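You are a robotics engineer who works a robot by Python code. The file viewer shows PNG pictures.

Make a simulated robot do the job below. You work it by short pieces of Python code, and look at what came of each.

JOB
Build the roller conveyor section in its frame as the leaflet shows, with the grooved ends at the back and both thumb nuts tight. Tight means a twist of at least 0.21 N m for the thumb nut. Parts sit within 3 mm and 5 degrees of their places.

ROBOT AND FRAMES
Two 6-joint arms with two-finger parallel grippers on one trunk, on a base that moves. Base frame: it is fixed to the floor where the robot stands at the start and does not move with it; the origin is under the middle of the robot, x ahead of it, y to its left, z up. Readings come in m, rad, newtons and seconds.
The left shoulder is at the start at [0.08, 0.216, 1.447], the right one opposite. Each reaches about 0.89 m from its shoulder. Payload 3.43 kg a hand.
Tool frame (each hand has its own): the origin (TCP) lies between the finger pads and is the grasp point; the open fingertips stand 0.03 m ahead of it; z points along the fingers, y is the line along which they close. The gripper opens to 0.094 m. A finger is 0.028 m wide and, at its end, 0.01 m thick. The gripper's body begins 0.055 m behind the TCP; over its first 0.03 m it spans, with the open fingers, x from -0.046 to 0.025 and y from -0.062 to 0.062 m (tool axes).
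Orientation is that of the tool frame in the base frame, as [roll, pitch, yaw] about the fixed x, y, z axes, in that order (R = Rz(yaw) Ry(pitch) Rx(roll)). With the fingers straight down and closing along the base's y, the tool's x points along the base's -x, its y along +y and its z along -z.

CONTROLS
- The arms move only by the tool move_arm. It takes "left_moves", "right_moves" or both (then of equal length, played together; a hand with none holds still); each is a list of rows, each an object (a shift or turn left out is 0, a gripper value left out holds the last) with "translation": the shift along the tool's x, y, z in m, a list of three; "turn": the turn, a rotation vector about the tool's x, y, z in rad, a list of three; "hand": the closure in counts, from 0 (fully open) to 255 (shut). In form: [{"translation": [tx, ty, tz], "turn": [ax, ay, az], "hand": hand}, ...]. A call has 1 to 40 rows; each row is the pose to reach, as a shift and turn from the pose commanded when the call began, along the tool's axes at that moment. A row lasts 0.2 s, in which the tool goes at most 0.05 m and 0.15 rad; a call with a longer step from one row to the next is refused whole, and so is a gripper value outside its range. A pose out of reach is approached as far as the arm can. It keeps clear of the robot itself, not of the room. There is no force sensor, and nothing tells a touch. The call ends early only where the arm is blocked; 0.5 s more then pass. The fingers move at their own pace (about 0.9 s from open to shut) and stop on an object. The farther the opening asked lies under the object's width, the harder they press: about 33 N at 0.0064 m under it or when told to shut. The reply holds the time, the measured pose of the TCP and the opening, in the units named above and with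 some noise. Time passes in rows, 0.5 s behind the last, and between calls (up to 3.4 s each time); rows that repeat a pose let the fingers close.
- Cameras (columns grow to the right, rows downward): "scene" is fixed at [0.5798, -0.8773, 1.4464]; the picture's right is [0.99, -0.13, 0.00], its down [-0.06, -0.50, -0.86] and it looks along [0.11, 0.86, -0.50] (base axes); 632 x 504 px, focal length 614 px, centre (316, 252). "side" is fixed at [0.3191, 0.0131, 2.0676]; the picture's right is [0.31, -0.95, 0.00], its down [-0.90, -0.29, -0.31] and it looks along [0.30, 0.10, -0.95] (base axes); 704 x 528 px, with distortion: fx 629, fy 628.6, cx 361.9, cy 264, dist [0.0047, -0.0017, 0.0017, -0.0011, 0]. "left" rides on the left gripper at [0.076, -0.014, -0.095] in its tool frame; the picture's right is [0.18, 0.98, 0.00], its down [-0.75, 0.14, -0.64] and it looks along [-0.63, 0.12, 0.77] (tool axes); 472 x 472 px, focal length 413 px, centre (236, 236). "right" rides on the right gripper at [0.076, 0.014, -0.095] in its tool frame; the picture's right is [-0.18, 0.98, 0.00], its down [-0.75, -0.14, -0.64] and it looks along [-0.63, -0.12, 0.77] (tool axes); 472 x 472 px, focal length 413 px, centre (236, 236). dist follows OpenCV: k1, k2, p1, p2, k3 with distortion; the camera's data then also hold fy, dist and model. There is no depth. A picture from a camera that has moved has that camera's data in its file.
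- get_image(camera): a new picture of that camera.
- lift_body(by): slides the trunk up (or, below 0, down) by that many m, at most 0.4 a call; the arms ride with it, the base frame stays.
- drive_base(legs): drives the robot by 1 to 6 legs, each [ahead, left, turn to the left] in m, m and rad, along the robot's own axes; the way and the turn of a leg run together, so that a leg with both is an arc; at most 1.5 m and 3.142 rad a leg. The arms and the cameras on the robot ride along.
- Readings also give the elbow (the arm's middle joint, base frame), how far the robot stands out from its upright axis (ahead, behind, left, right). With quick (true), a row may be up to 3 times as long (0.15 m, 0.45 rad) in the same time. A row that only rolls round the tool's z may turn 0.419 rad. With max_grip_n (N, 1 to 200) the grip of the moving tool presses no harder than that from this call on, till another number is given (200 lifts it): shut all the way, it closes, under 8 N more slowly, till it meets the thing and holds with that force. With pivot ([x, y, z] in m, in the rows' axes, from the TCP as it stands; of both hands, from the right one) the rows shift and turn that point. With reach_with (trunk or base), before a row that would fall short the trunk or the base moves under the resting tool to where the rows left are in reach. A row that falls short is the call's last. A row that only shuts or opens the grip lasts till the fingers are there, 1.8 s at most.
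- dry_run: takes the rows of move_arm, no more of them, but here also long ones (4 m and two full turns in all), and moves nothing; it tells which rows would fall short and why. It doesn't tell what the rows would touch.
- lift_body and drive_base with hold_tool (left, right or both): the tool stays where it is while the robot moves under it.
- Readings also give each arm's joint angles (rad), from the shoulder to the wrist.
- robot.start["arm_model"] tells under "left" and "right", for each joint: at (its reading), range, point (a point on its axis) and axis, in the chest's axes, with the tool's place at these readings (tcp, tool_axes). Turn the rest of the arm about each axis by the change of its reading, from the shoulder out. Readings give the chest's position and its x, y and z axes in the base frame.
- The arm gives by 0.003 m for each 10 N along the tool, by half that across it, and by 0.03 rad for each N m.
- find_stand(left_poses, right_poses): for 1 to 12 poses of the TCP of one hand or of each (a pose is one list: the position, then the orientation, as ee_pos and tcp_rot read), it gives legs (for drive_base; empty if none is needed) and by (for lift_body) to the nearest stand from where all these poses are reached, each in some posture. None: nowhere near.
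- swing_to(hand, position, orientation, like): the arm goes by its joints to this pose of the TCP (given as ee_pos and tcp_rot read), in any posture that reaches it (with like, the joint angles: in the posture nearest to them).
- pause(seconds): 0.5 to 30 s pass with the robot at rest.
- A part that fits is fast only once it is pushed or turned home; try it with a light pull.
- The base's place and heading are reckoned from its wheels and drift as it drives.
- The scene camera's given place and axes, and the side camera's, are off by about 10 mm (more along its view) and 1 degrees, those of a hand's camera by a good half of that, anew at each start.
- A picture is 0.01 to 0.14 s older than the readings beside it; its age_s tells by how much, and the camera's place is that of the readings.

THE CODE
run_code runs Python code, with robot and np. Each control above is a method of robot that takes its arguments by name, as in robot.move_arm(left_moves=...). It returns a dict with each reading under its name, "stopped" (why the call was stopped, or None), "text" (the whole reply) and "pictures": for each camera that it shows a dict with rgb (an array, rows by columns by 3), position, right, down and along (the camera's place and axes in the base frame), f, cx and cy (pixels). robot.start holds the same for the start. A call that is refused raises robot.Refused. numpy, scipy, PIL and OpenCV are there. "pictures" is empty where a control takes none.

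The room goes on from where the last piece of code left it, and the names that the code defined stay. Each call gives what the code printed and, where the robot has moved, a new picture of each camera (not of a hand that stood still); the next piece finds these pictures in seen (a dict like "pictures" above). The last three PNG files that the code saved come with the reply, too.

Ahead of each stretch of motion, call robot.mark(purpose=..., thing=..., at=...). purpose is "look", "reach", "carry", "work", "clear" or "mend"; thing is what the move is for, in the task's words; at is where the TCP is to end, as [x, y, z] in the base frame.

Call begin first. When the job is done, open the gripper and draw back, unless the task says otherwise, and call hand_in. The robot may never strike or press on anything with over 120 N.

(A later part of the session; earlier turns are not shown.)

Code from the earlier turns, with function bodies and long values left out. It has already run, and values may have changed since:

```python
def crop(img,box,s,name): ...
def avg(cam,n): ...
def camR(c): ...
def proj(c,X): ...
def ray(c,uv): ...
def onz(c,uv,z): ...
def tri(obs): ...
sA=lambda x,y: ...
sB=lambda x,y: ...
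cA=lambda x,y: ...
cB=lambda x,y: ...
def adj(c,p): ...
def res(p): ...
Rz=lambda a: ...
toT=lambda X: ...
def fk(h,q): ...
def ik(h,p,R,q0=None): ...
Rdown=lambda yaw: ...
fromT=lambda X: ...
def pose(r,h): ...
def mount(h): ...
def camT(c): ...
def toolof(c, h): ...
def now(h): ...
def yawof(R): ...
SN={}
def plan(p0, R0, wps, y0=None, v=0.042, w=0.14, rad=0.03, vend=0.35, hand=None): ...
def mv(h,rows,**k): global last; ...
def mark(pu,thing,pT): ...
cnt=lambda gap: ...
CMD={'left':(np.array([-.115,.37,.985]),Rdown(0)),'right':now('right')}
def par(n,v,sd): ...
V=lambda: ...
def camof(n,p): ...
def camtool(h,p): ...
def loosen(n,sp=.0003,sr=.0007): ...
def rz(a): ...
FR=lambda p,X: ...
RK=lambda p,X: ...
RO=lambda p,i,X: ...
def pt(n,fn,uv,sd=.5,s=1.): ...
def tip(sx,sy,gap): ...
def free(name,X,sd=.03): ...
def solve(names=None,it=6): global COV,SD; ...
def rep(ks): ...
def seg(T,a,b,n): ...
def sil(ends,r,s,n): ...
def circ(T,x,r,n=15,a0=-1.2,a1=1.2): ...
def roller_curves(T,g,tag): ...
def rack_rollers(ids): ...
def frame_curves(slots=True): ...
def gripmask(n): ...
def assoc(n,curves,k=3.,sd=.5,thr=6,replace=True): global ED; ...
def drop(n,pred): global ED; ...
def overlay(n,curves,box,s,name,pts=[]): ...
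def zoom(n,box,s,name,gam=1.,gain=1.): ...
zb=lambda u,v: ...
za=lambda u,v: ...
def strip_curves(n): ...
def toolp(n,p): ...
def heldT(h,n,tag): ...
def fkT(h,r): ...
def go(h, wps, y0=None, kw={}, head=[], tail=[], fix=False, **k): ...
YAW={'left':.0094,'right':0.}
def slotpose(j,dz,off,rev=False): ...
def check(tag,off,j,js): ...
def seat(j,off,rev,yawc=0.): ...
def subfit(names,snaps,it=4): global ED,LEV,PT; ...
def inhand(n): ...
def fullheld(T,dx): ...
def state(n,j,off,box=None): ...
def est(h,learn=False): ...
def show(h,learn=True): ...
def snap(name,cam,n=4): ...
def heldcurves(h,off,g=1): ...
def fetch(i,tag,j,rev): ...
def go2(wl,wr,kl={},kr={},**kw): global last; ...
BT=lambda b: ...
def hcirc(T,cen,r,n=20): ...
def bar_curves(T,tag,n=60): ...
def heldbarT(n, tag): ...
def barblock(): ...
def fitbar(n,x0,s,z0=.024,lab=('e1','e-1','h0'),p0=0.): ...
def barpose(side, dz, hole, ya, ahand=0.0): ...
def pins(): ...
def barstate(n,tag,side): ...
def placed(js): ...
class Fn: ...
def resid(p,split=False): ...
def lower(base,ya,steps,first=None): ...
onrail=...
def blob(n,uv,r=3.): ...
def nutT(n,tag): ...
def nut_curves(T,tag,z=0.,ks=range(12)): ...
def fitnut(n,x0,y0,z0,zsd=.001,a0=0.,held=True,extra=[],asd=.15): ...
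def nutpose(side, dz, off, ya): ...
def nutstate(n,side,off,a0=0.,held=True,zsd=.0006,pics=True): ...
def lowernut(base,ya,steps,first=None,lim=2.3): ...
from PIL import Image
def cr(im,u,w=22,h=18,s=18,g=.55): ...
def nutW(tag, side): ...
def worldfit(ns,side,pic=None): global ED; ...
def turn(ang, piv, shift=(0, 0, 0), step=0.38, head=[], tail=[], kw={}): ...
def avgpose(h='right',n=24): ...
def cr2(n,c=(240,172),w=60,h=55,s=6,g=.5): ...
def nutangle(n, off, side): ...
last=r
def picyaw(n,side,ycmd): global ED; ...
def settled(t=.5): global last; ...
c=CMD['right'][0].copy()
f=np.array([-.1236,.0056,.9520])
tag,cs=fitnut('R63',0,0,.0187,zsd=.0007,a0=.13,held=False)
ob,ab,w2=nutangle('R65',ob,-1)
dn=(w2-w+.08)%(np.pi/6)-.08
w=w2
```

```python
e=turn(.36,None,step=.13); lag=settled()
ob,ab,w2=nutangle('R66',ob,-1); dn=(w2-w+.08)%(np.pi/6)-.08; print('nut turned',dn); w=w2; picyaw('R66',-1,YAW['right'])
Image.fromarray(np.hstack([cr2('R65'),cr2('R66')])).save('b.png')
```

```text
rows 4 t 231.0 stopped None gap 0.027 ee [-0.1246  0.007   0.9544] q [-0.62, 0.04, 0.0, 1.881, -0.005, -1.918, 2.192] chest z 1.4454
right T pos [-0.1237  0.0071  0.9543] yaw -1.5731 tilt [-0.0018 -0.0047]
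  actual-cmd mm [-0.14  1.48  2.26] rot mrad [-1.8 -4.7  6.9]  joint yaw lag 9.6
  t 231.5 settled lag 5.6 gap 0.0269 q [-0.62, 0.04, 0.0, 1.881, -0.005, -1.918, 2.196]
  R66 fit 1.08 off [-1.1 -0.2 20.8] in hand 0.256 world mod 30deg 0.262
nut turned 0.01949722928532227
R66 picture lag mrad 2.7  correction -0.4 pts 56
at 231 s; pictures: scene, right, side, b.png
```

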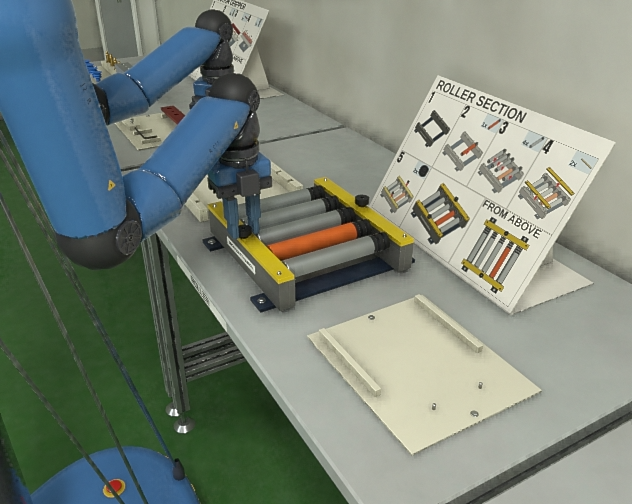

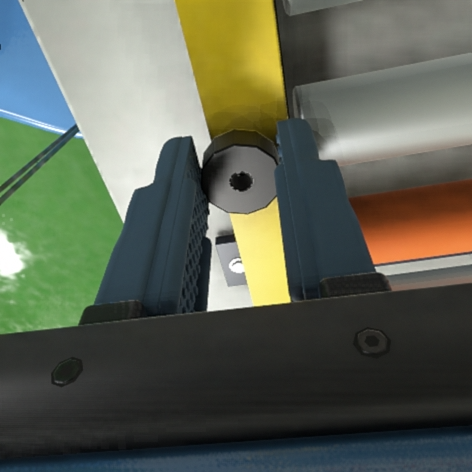

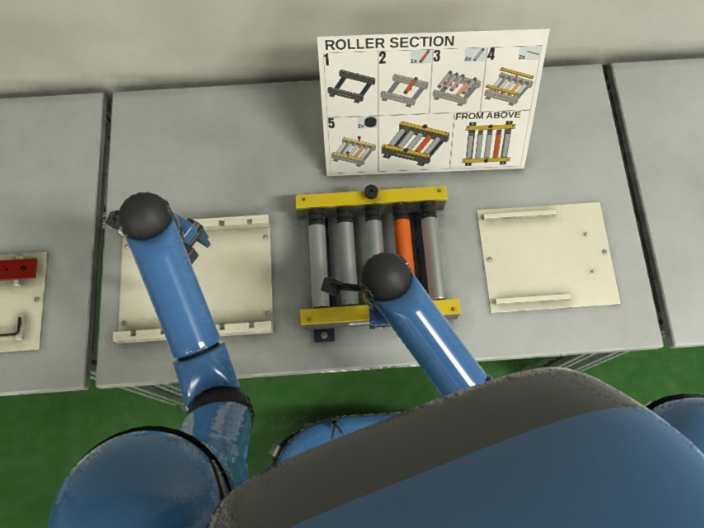

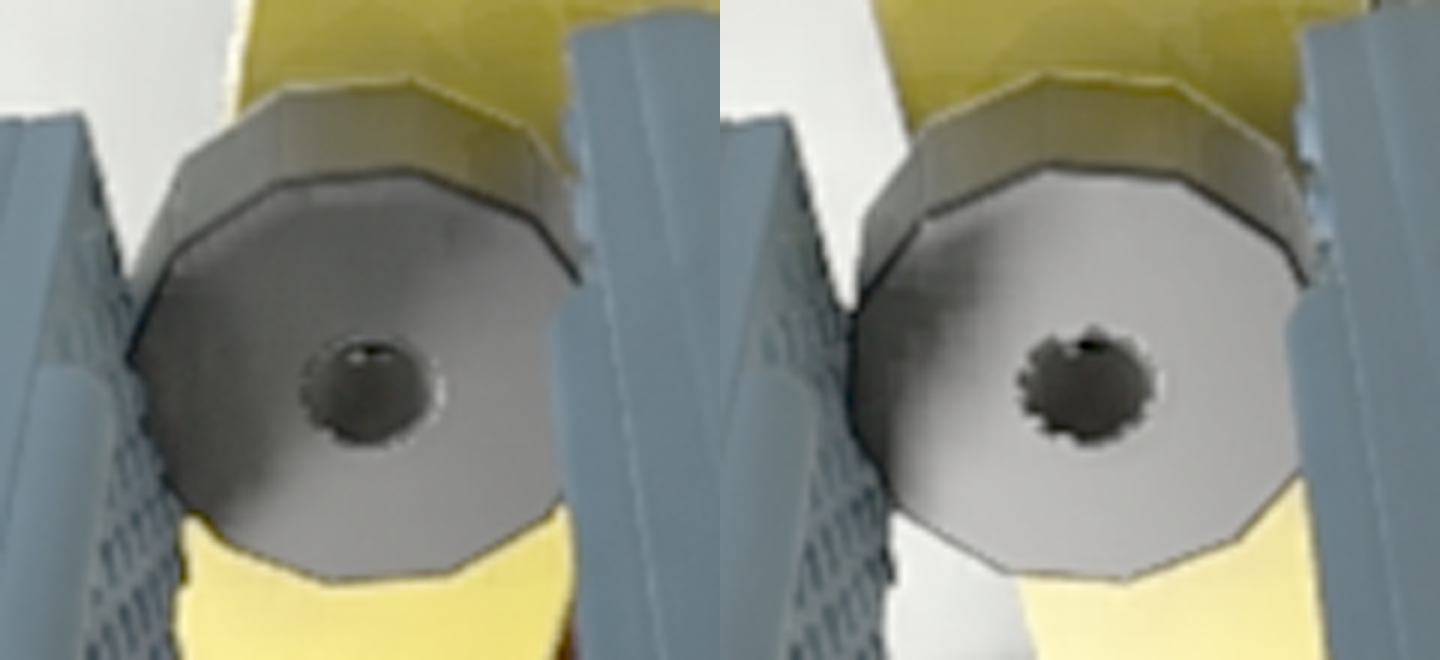

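```python
def twist(angs,head=[]):
    rows=[{'hand':int(h)} for h in head]+[{'turn':[0,0,float(a)]} for a in angs]
    mv('right',rows); y=YAW['right']-angs[-1]; CMD['right']=(CMD['right'][0],Rdown(y)); YAW['right']=y
for top in (.74,.70,.64):
    r=robot.dry_run(right_moves=[{'turn':[0,0,top/2]},{'turn':[0,0,top]}]); print(top,r['text'])
    if 'every row' in r['text']: break
twist([top/2,top]); lag=settled()
ob,ab,w2=nutangle('R67',ob,-1); dn=(w2-w+.08)%(np.pi/6)-.08; print('nut turned',dn); w=w2; picyaw('R67',-1,YAW['right'])
Image.fromarray(np.hstack([cr2('R66'),cr2('R67')])).save('b.png')
```

```text
0.74 every row is in reach
rows 2 t 232.2 stopped None gap 0.0269 ee [-0.124   0.0052  0.9537] q [-0.616, 0.037, 0.0, 1.881, -0.003, -1.916, 2.922] chest z 1.4472
  t 232.7 settled lag 8.6 gap 0.027 q [-0.614, 0.037, 0.0, 1.881, -0.002, -1.916, 2.927]
  R67 fit 1.14 off [-0.2 -0.1 20.7] in hand 0.087 world mod 30deg 0.304
nut turned 0.04259784425767155
R67 picture lag mrad 8.5  correction 0.5 pts 77
at 233 s; pictures: scene, right, side, b.png
```

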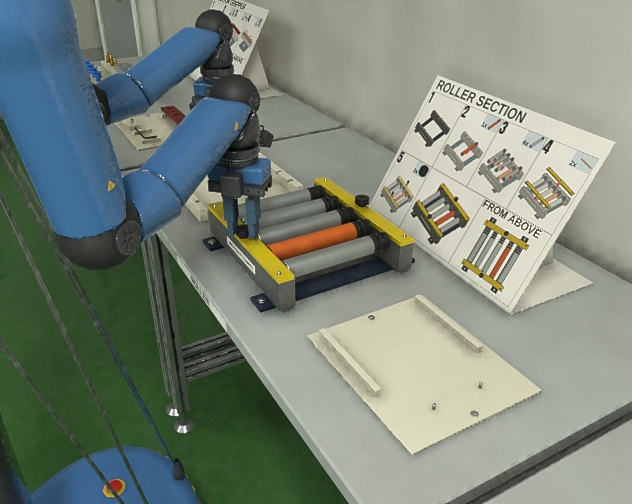

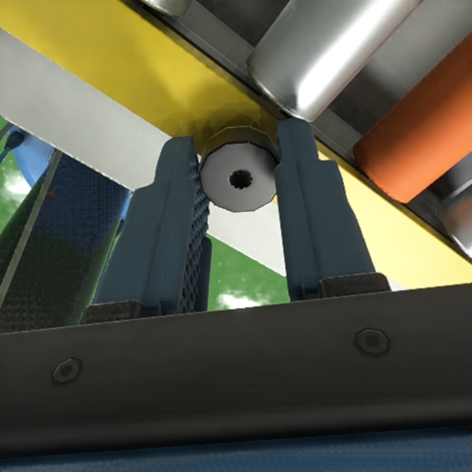

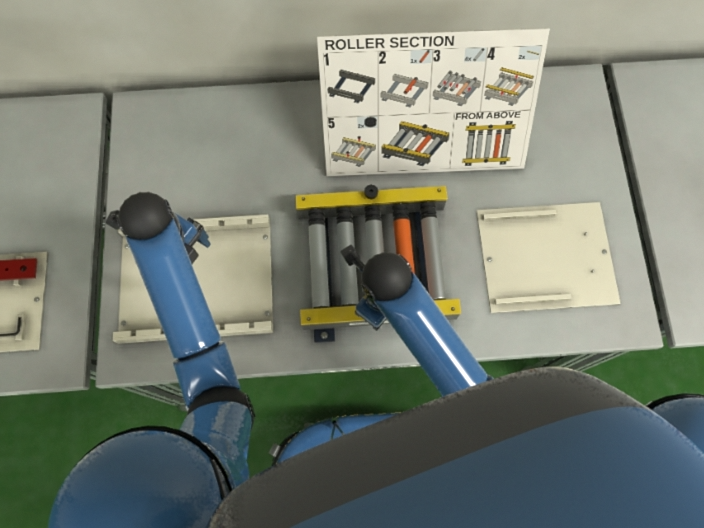

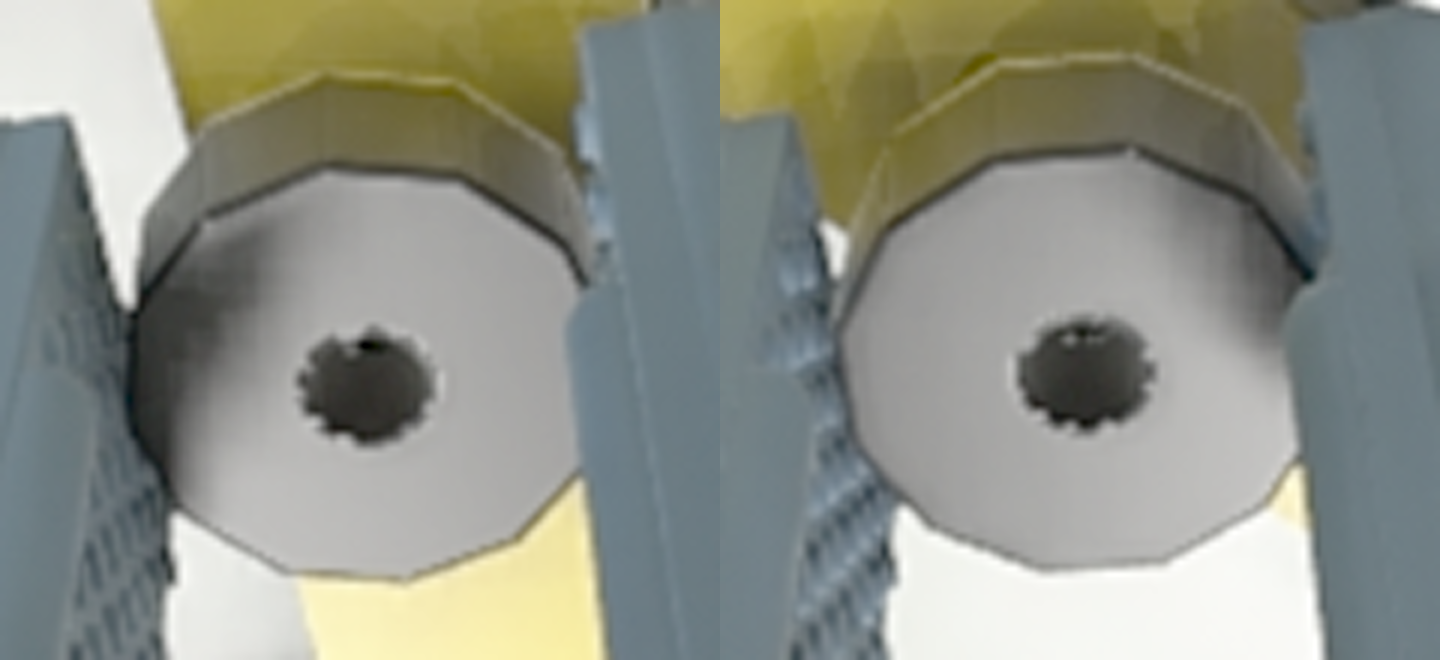

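```python
c=CMD['right'][0].copy(); end=np.array([-.04,-.33,.99]); y=YAW['right']
mark('clear','front thumb nut',end)
go('right',[(c[0],c[1],.973,y),(-.10,-.12,.978,y),(end[0],end[1],end[2],y)],rad=.012,head=[cnt(.044)],hand=[(.2,0)],tail=[0])
print(last['right_finger_gap'],last['left_finger_gap'])
S,_=avg('side',8); SN['S9']=dict(camT(S),cam='side'); C,_=avg('scene',8); SN['C9']=dict(camT(C),cam='scene')
par('endFh',.0248,.001); par('endFa',0,.1); par('endBh',.0248,.001); par('endBa',0,.1)
cs=placed(range(-2,3))+bar_curves(onrail(1),'xb',30)+bar_curves(onrail(-1),'xf',30)+nut_curves(nutW('endF',-1),'endF')+nut_curves(nutW('endB',1),'endB')
overlay('S9',cs,(280,170,480,355),6,'a.png'); overlay('C9',cs,(190,165,430,325),6,'b.png')
Image.fromarray(S['rgb'][25:355,280:560]).resize((1120,1320),Image.BICUBIC).save('c.png')
```

```text
rows 13 t 236.8 stopped None gap 0.094 ee [-0.0405 -0.3302  0.9903] q [0.321, 0.164, 0.0, 1.84, -0.003, -2.004, 1.998] chest z 1.4472
right T pos [-0.0401 -0.3297  0.9905] yaw -2.3195 tilt [-0.0025  0.0005]
  actual-cmd mm [-0.13  0.27  0.46] rot mrad [-2.5  0.5  0.4]
0.094 0.0938
at 237 s; pictures: scene, right, side, a.png, b.png, c.png
```

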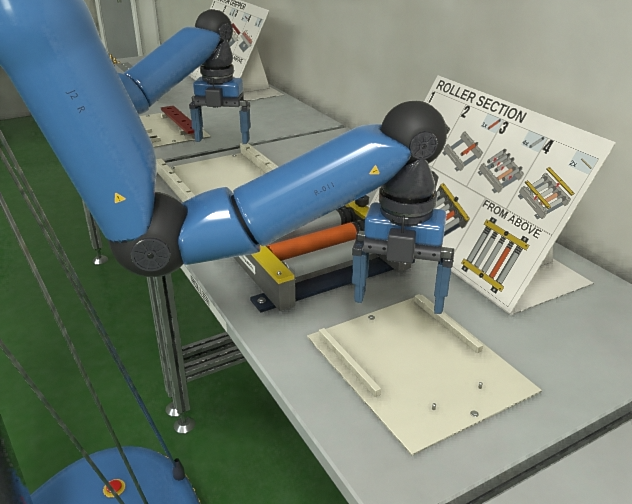

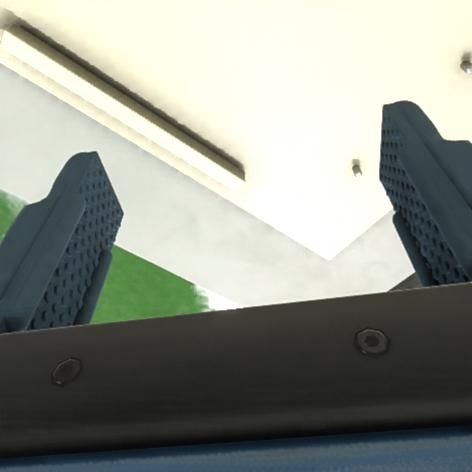

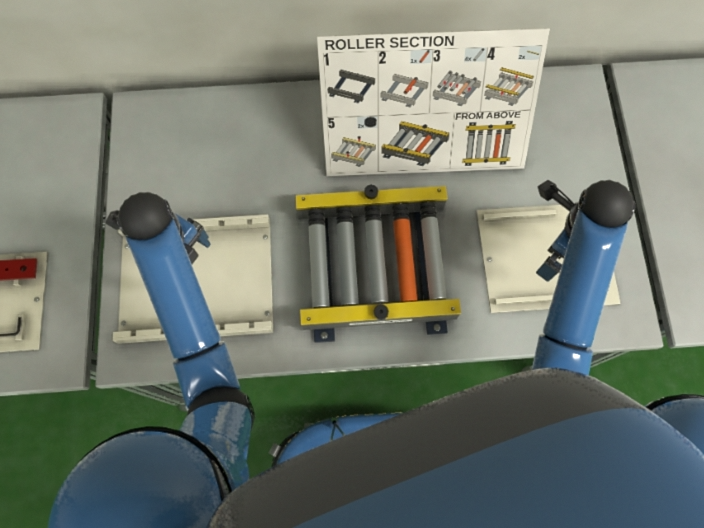

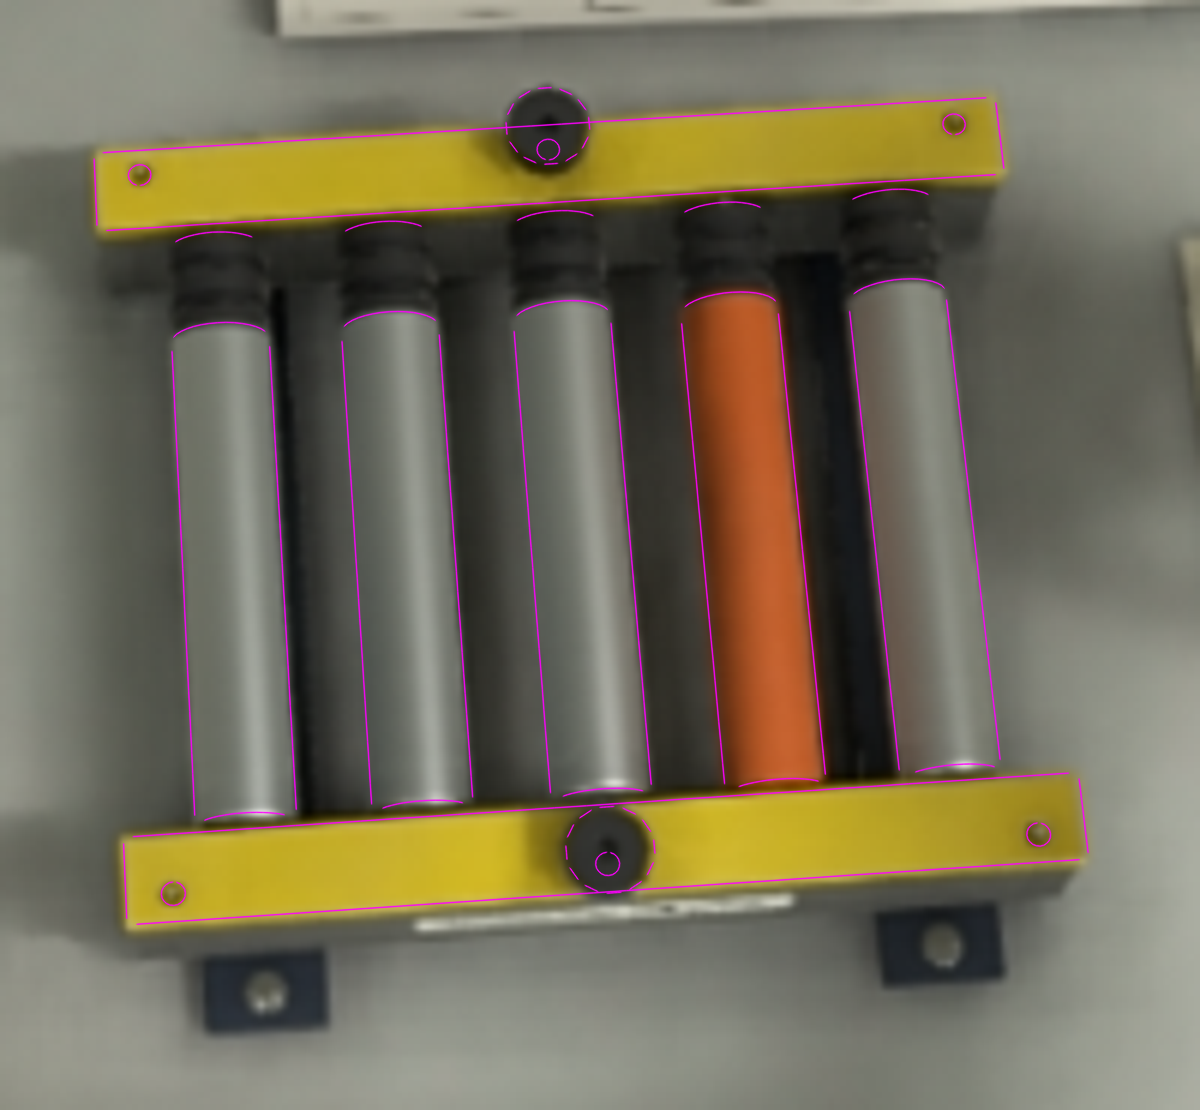

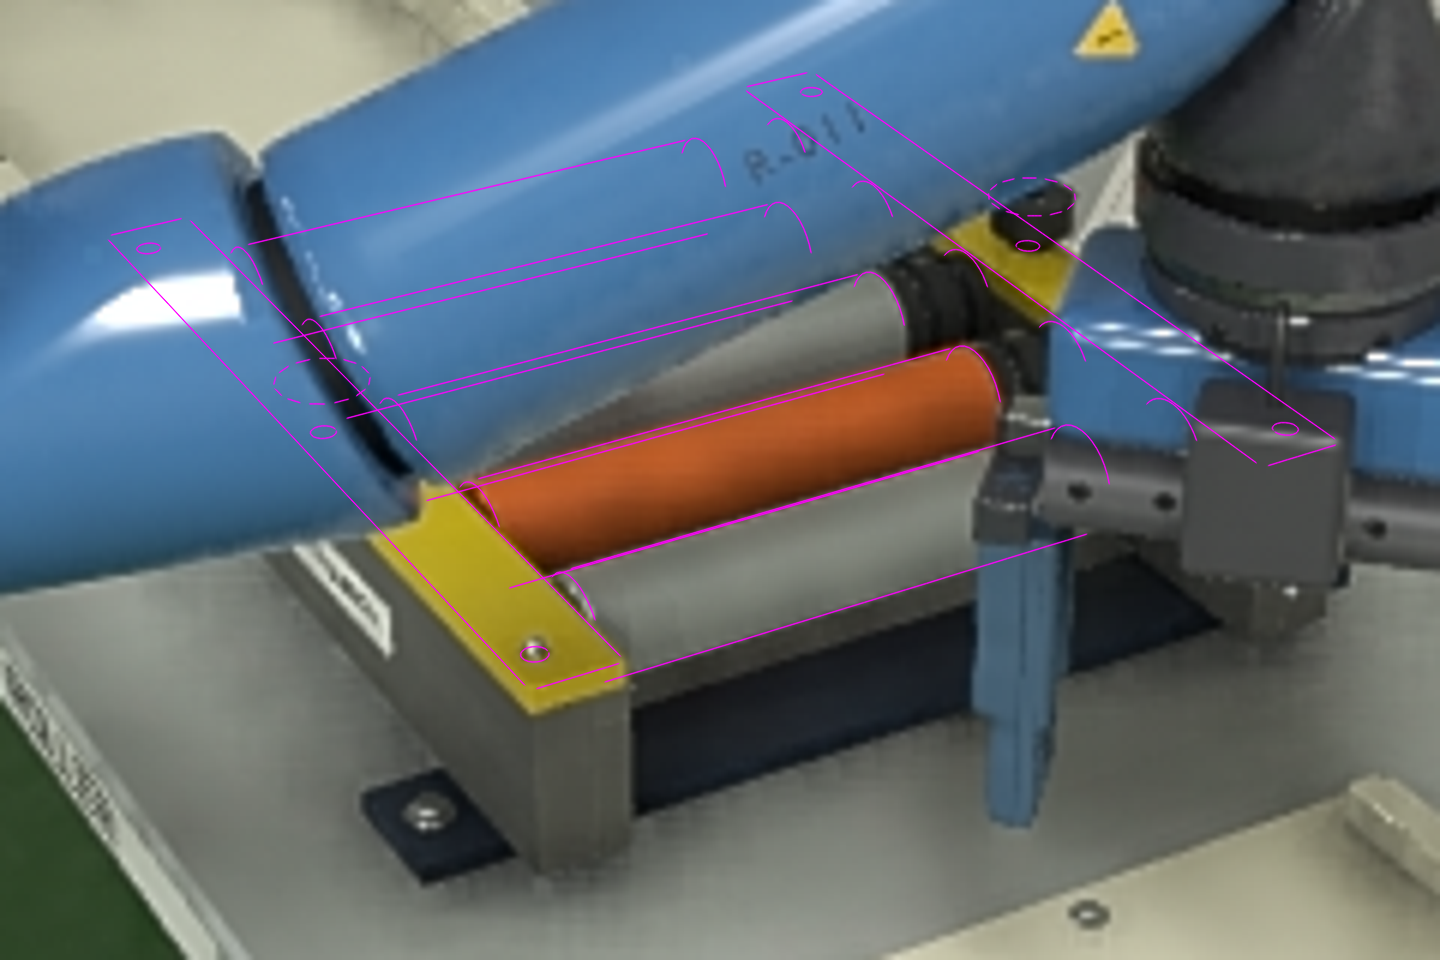

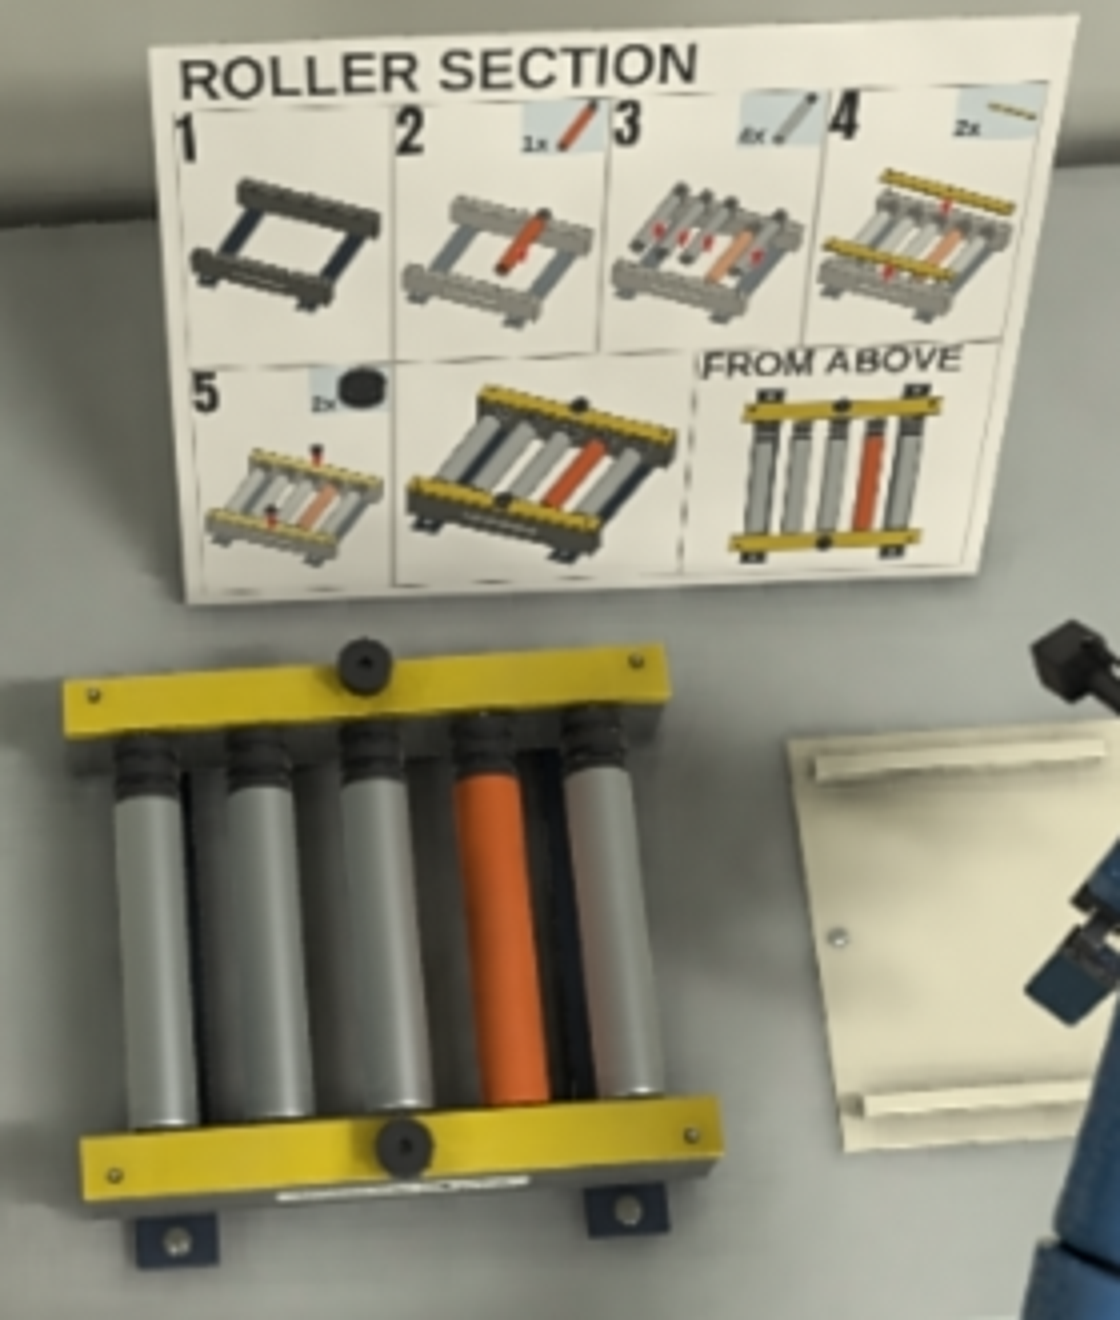

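Request:
hand_in()

```text
Handed in.
```

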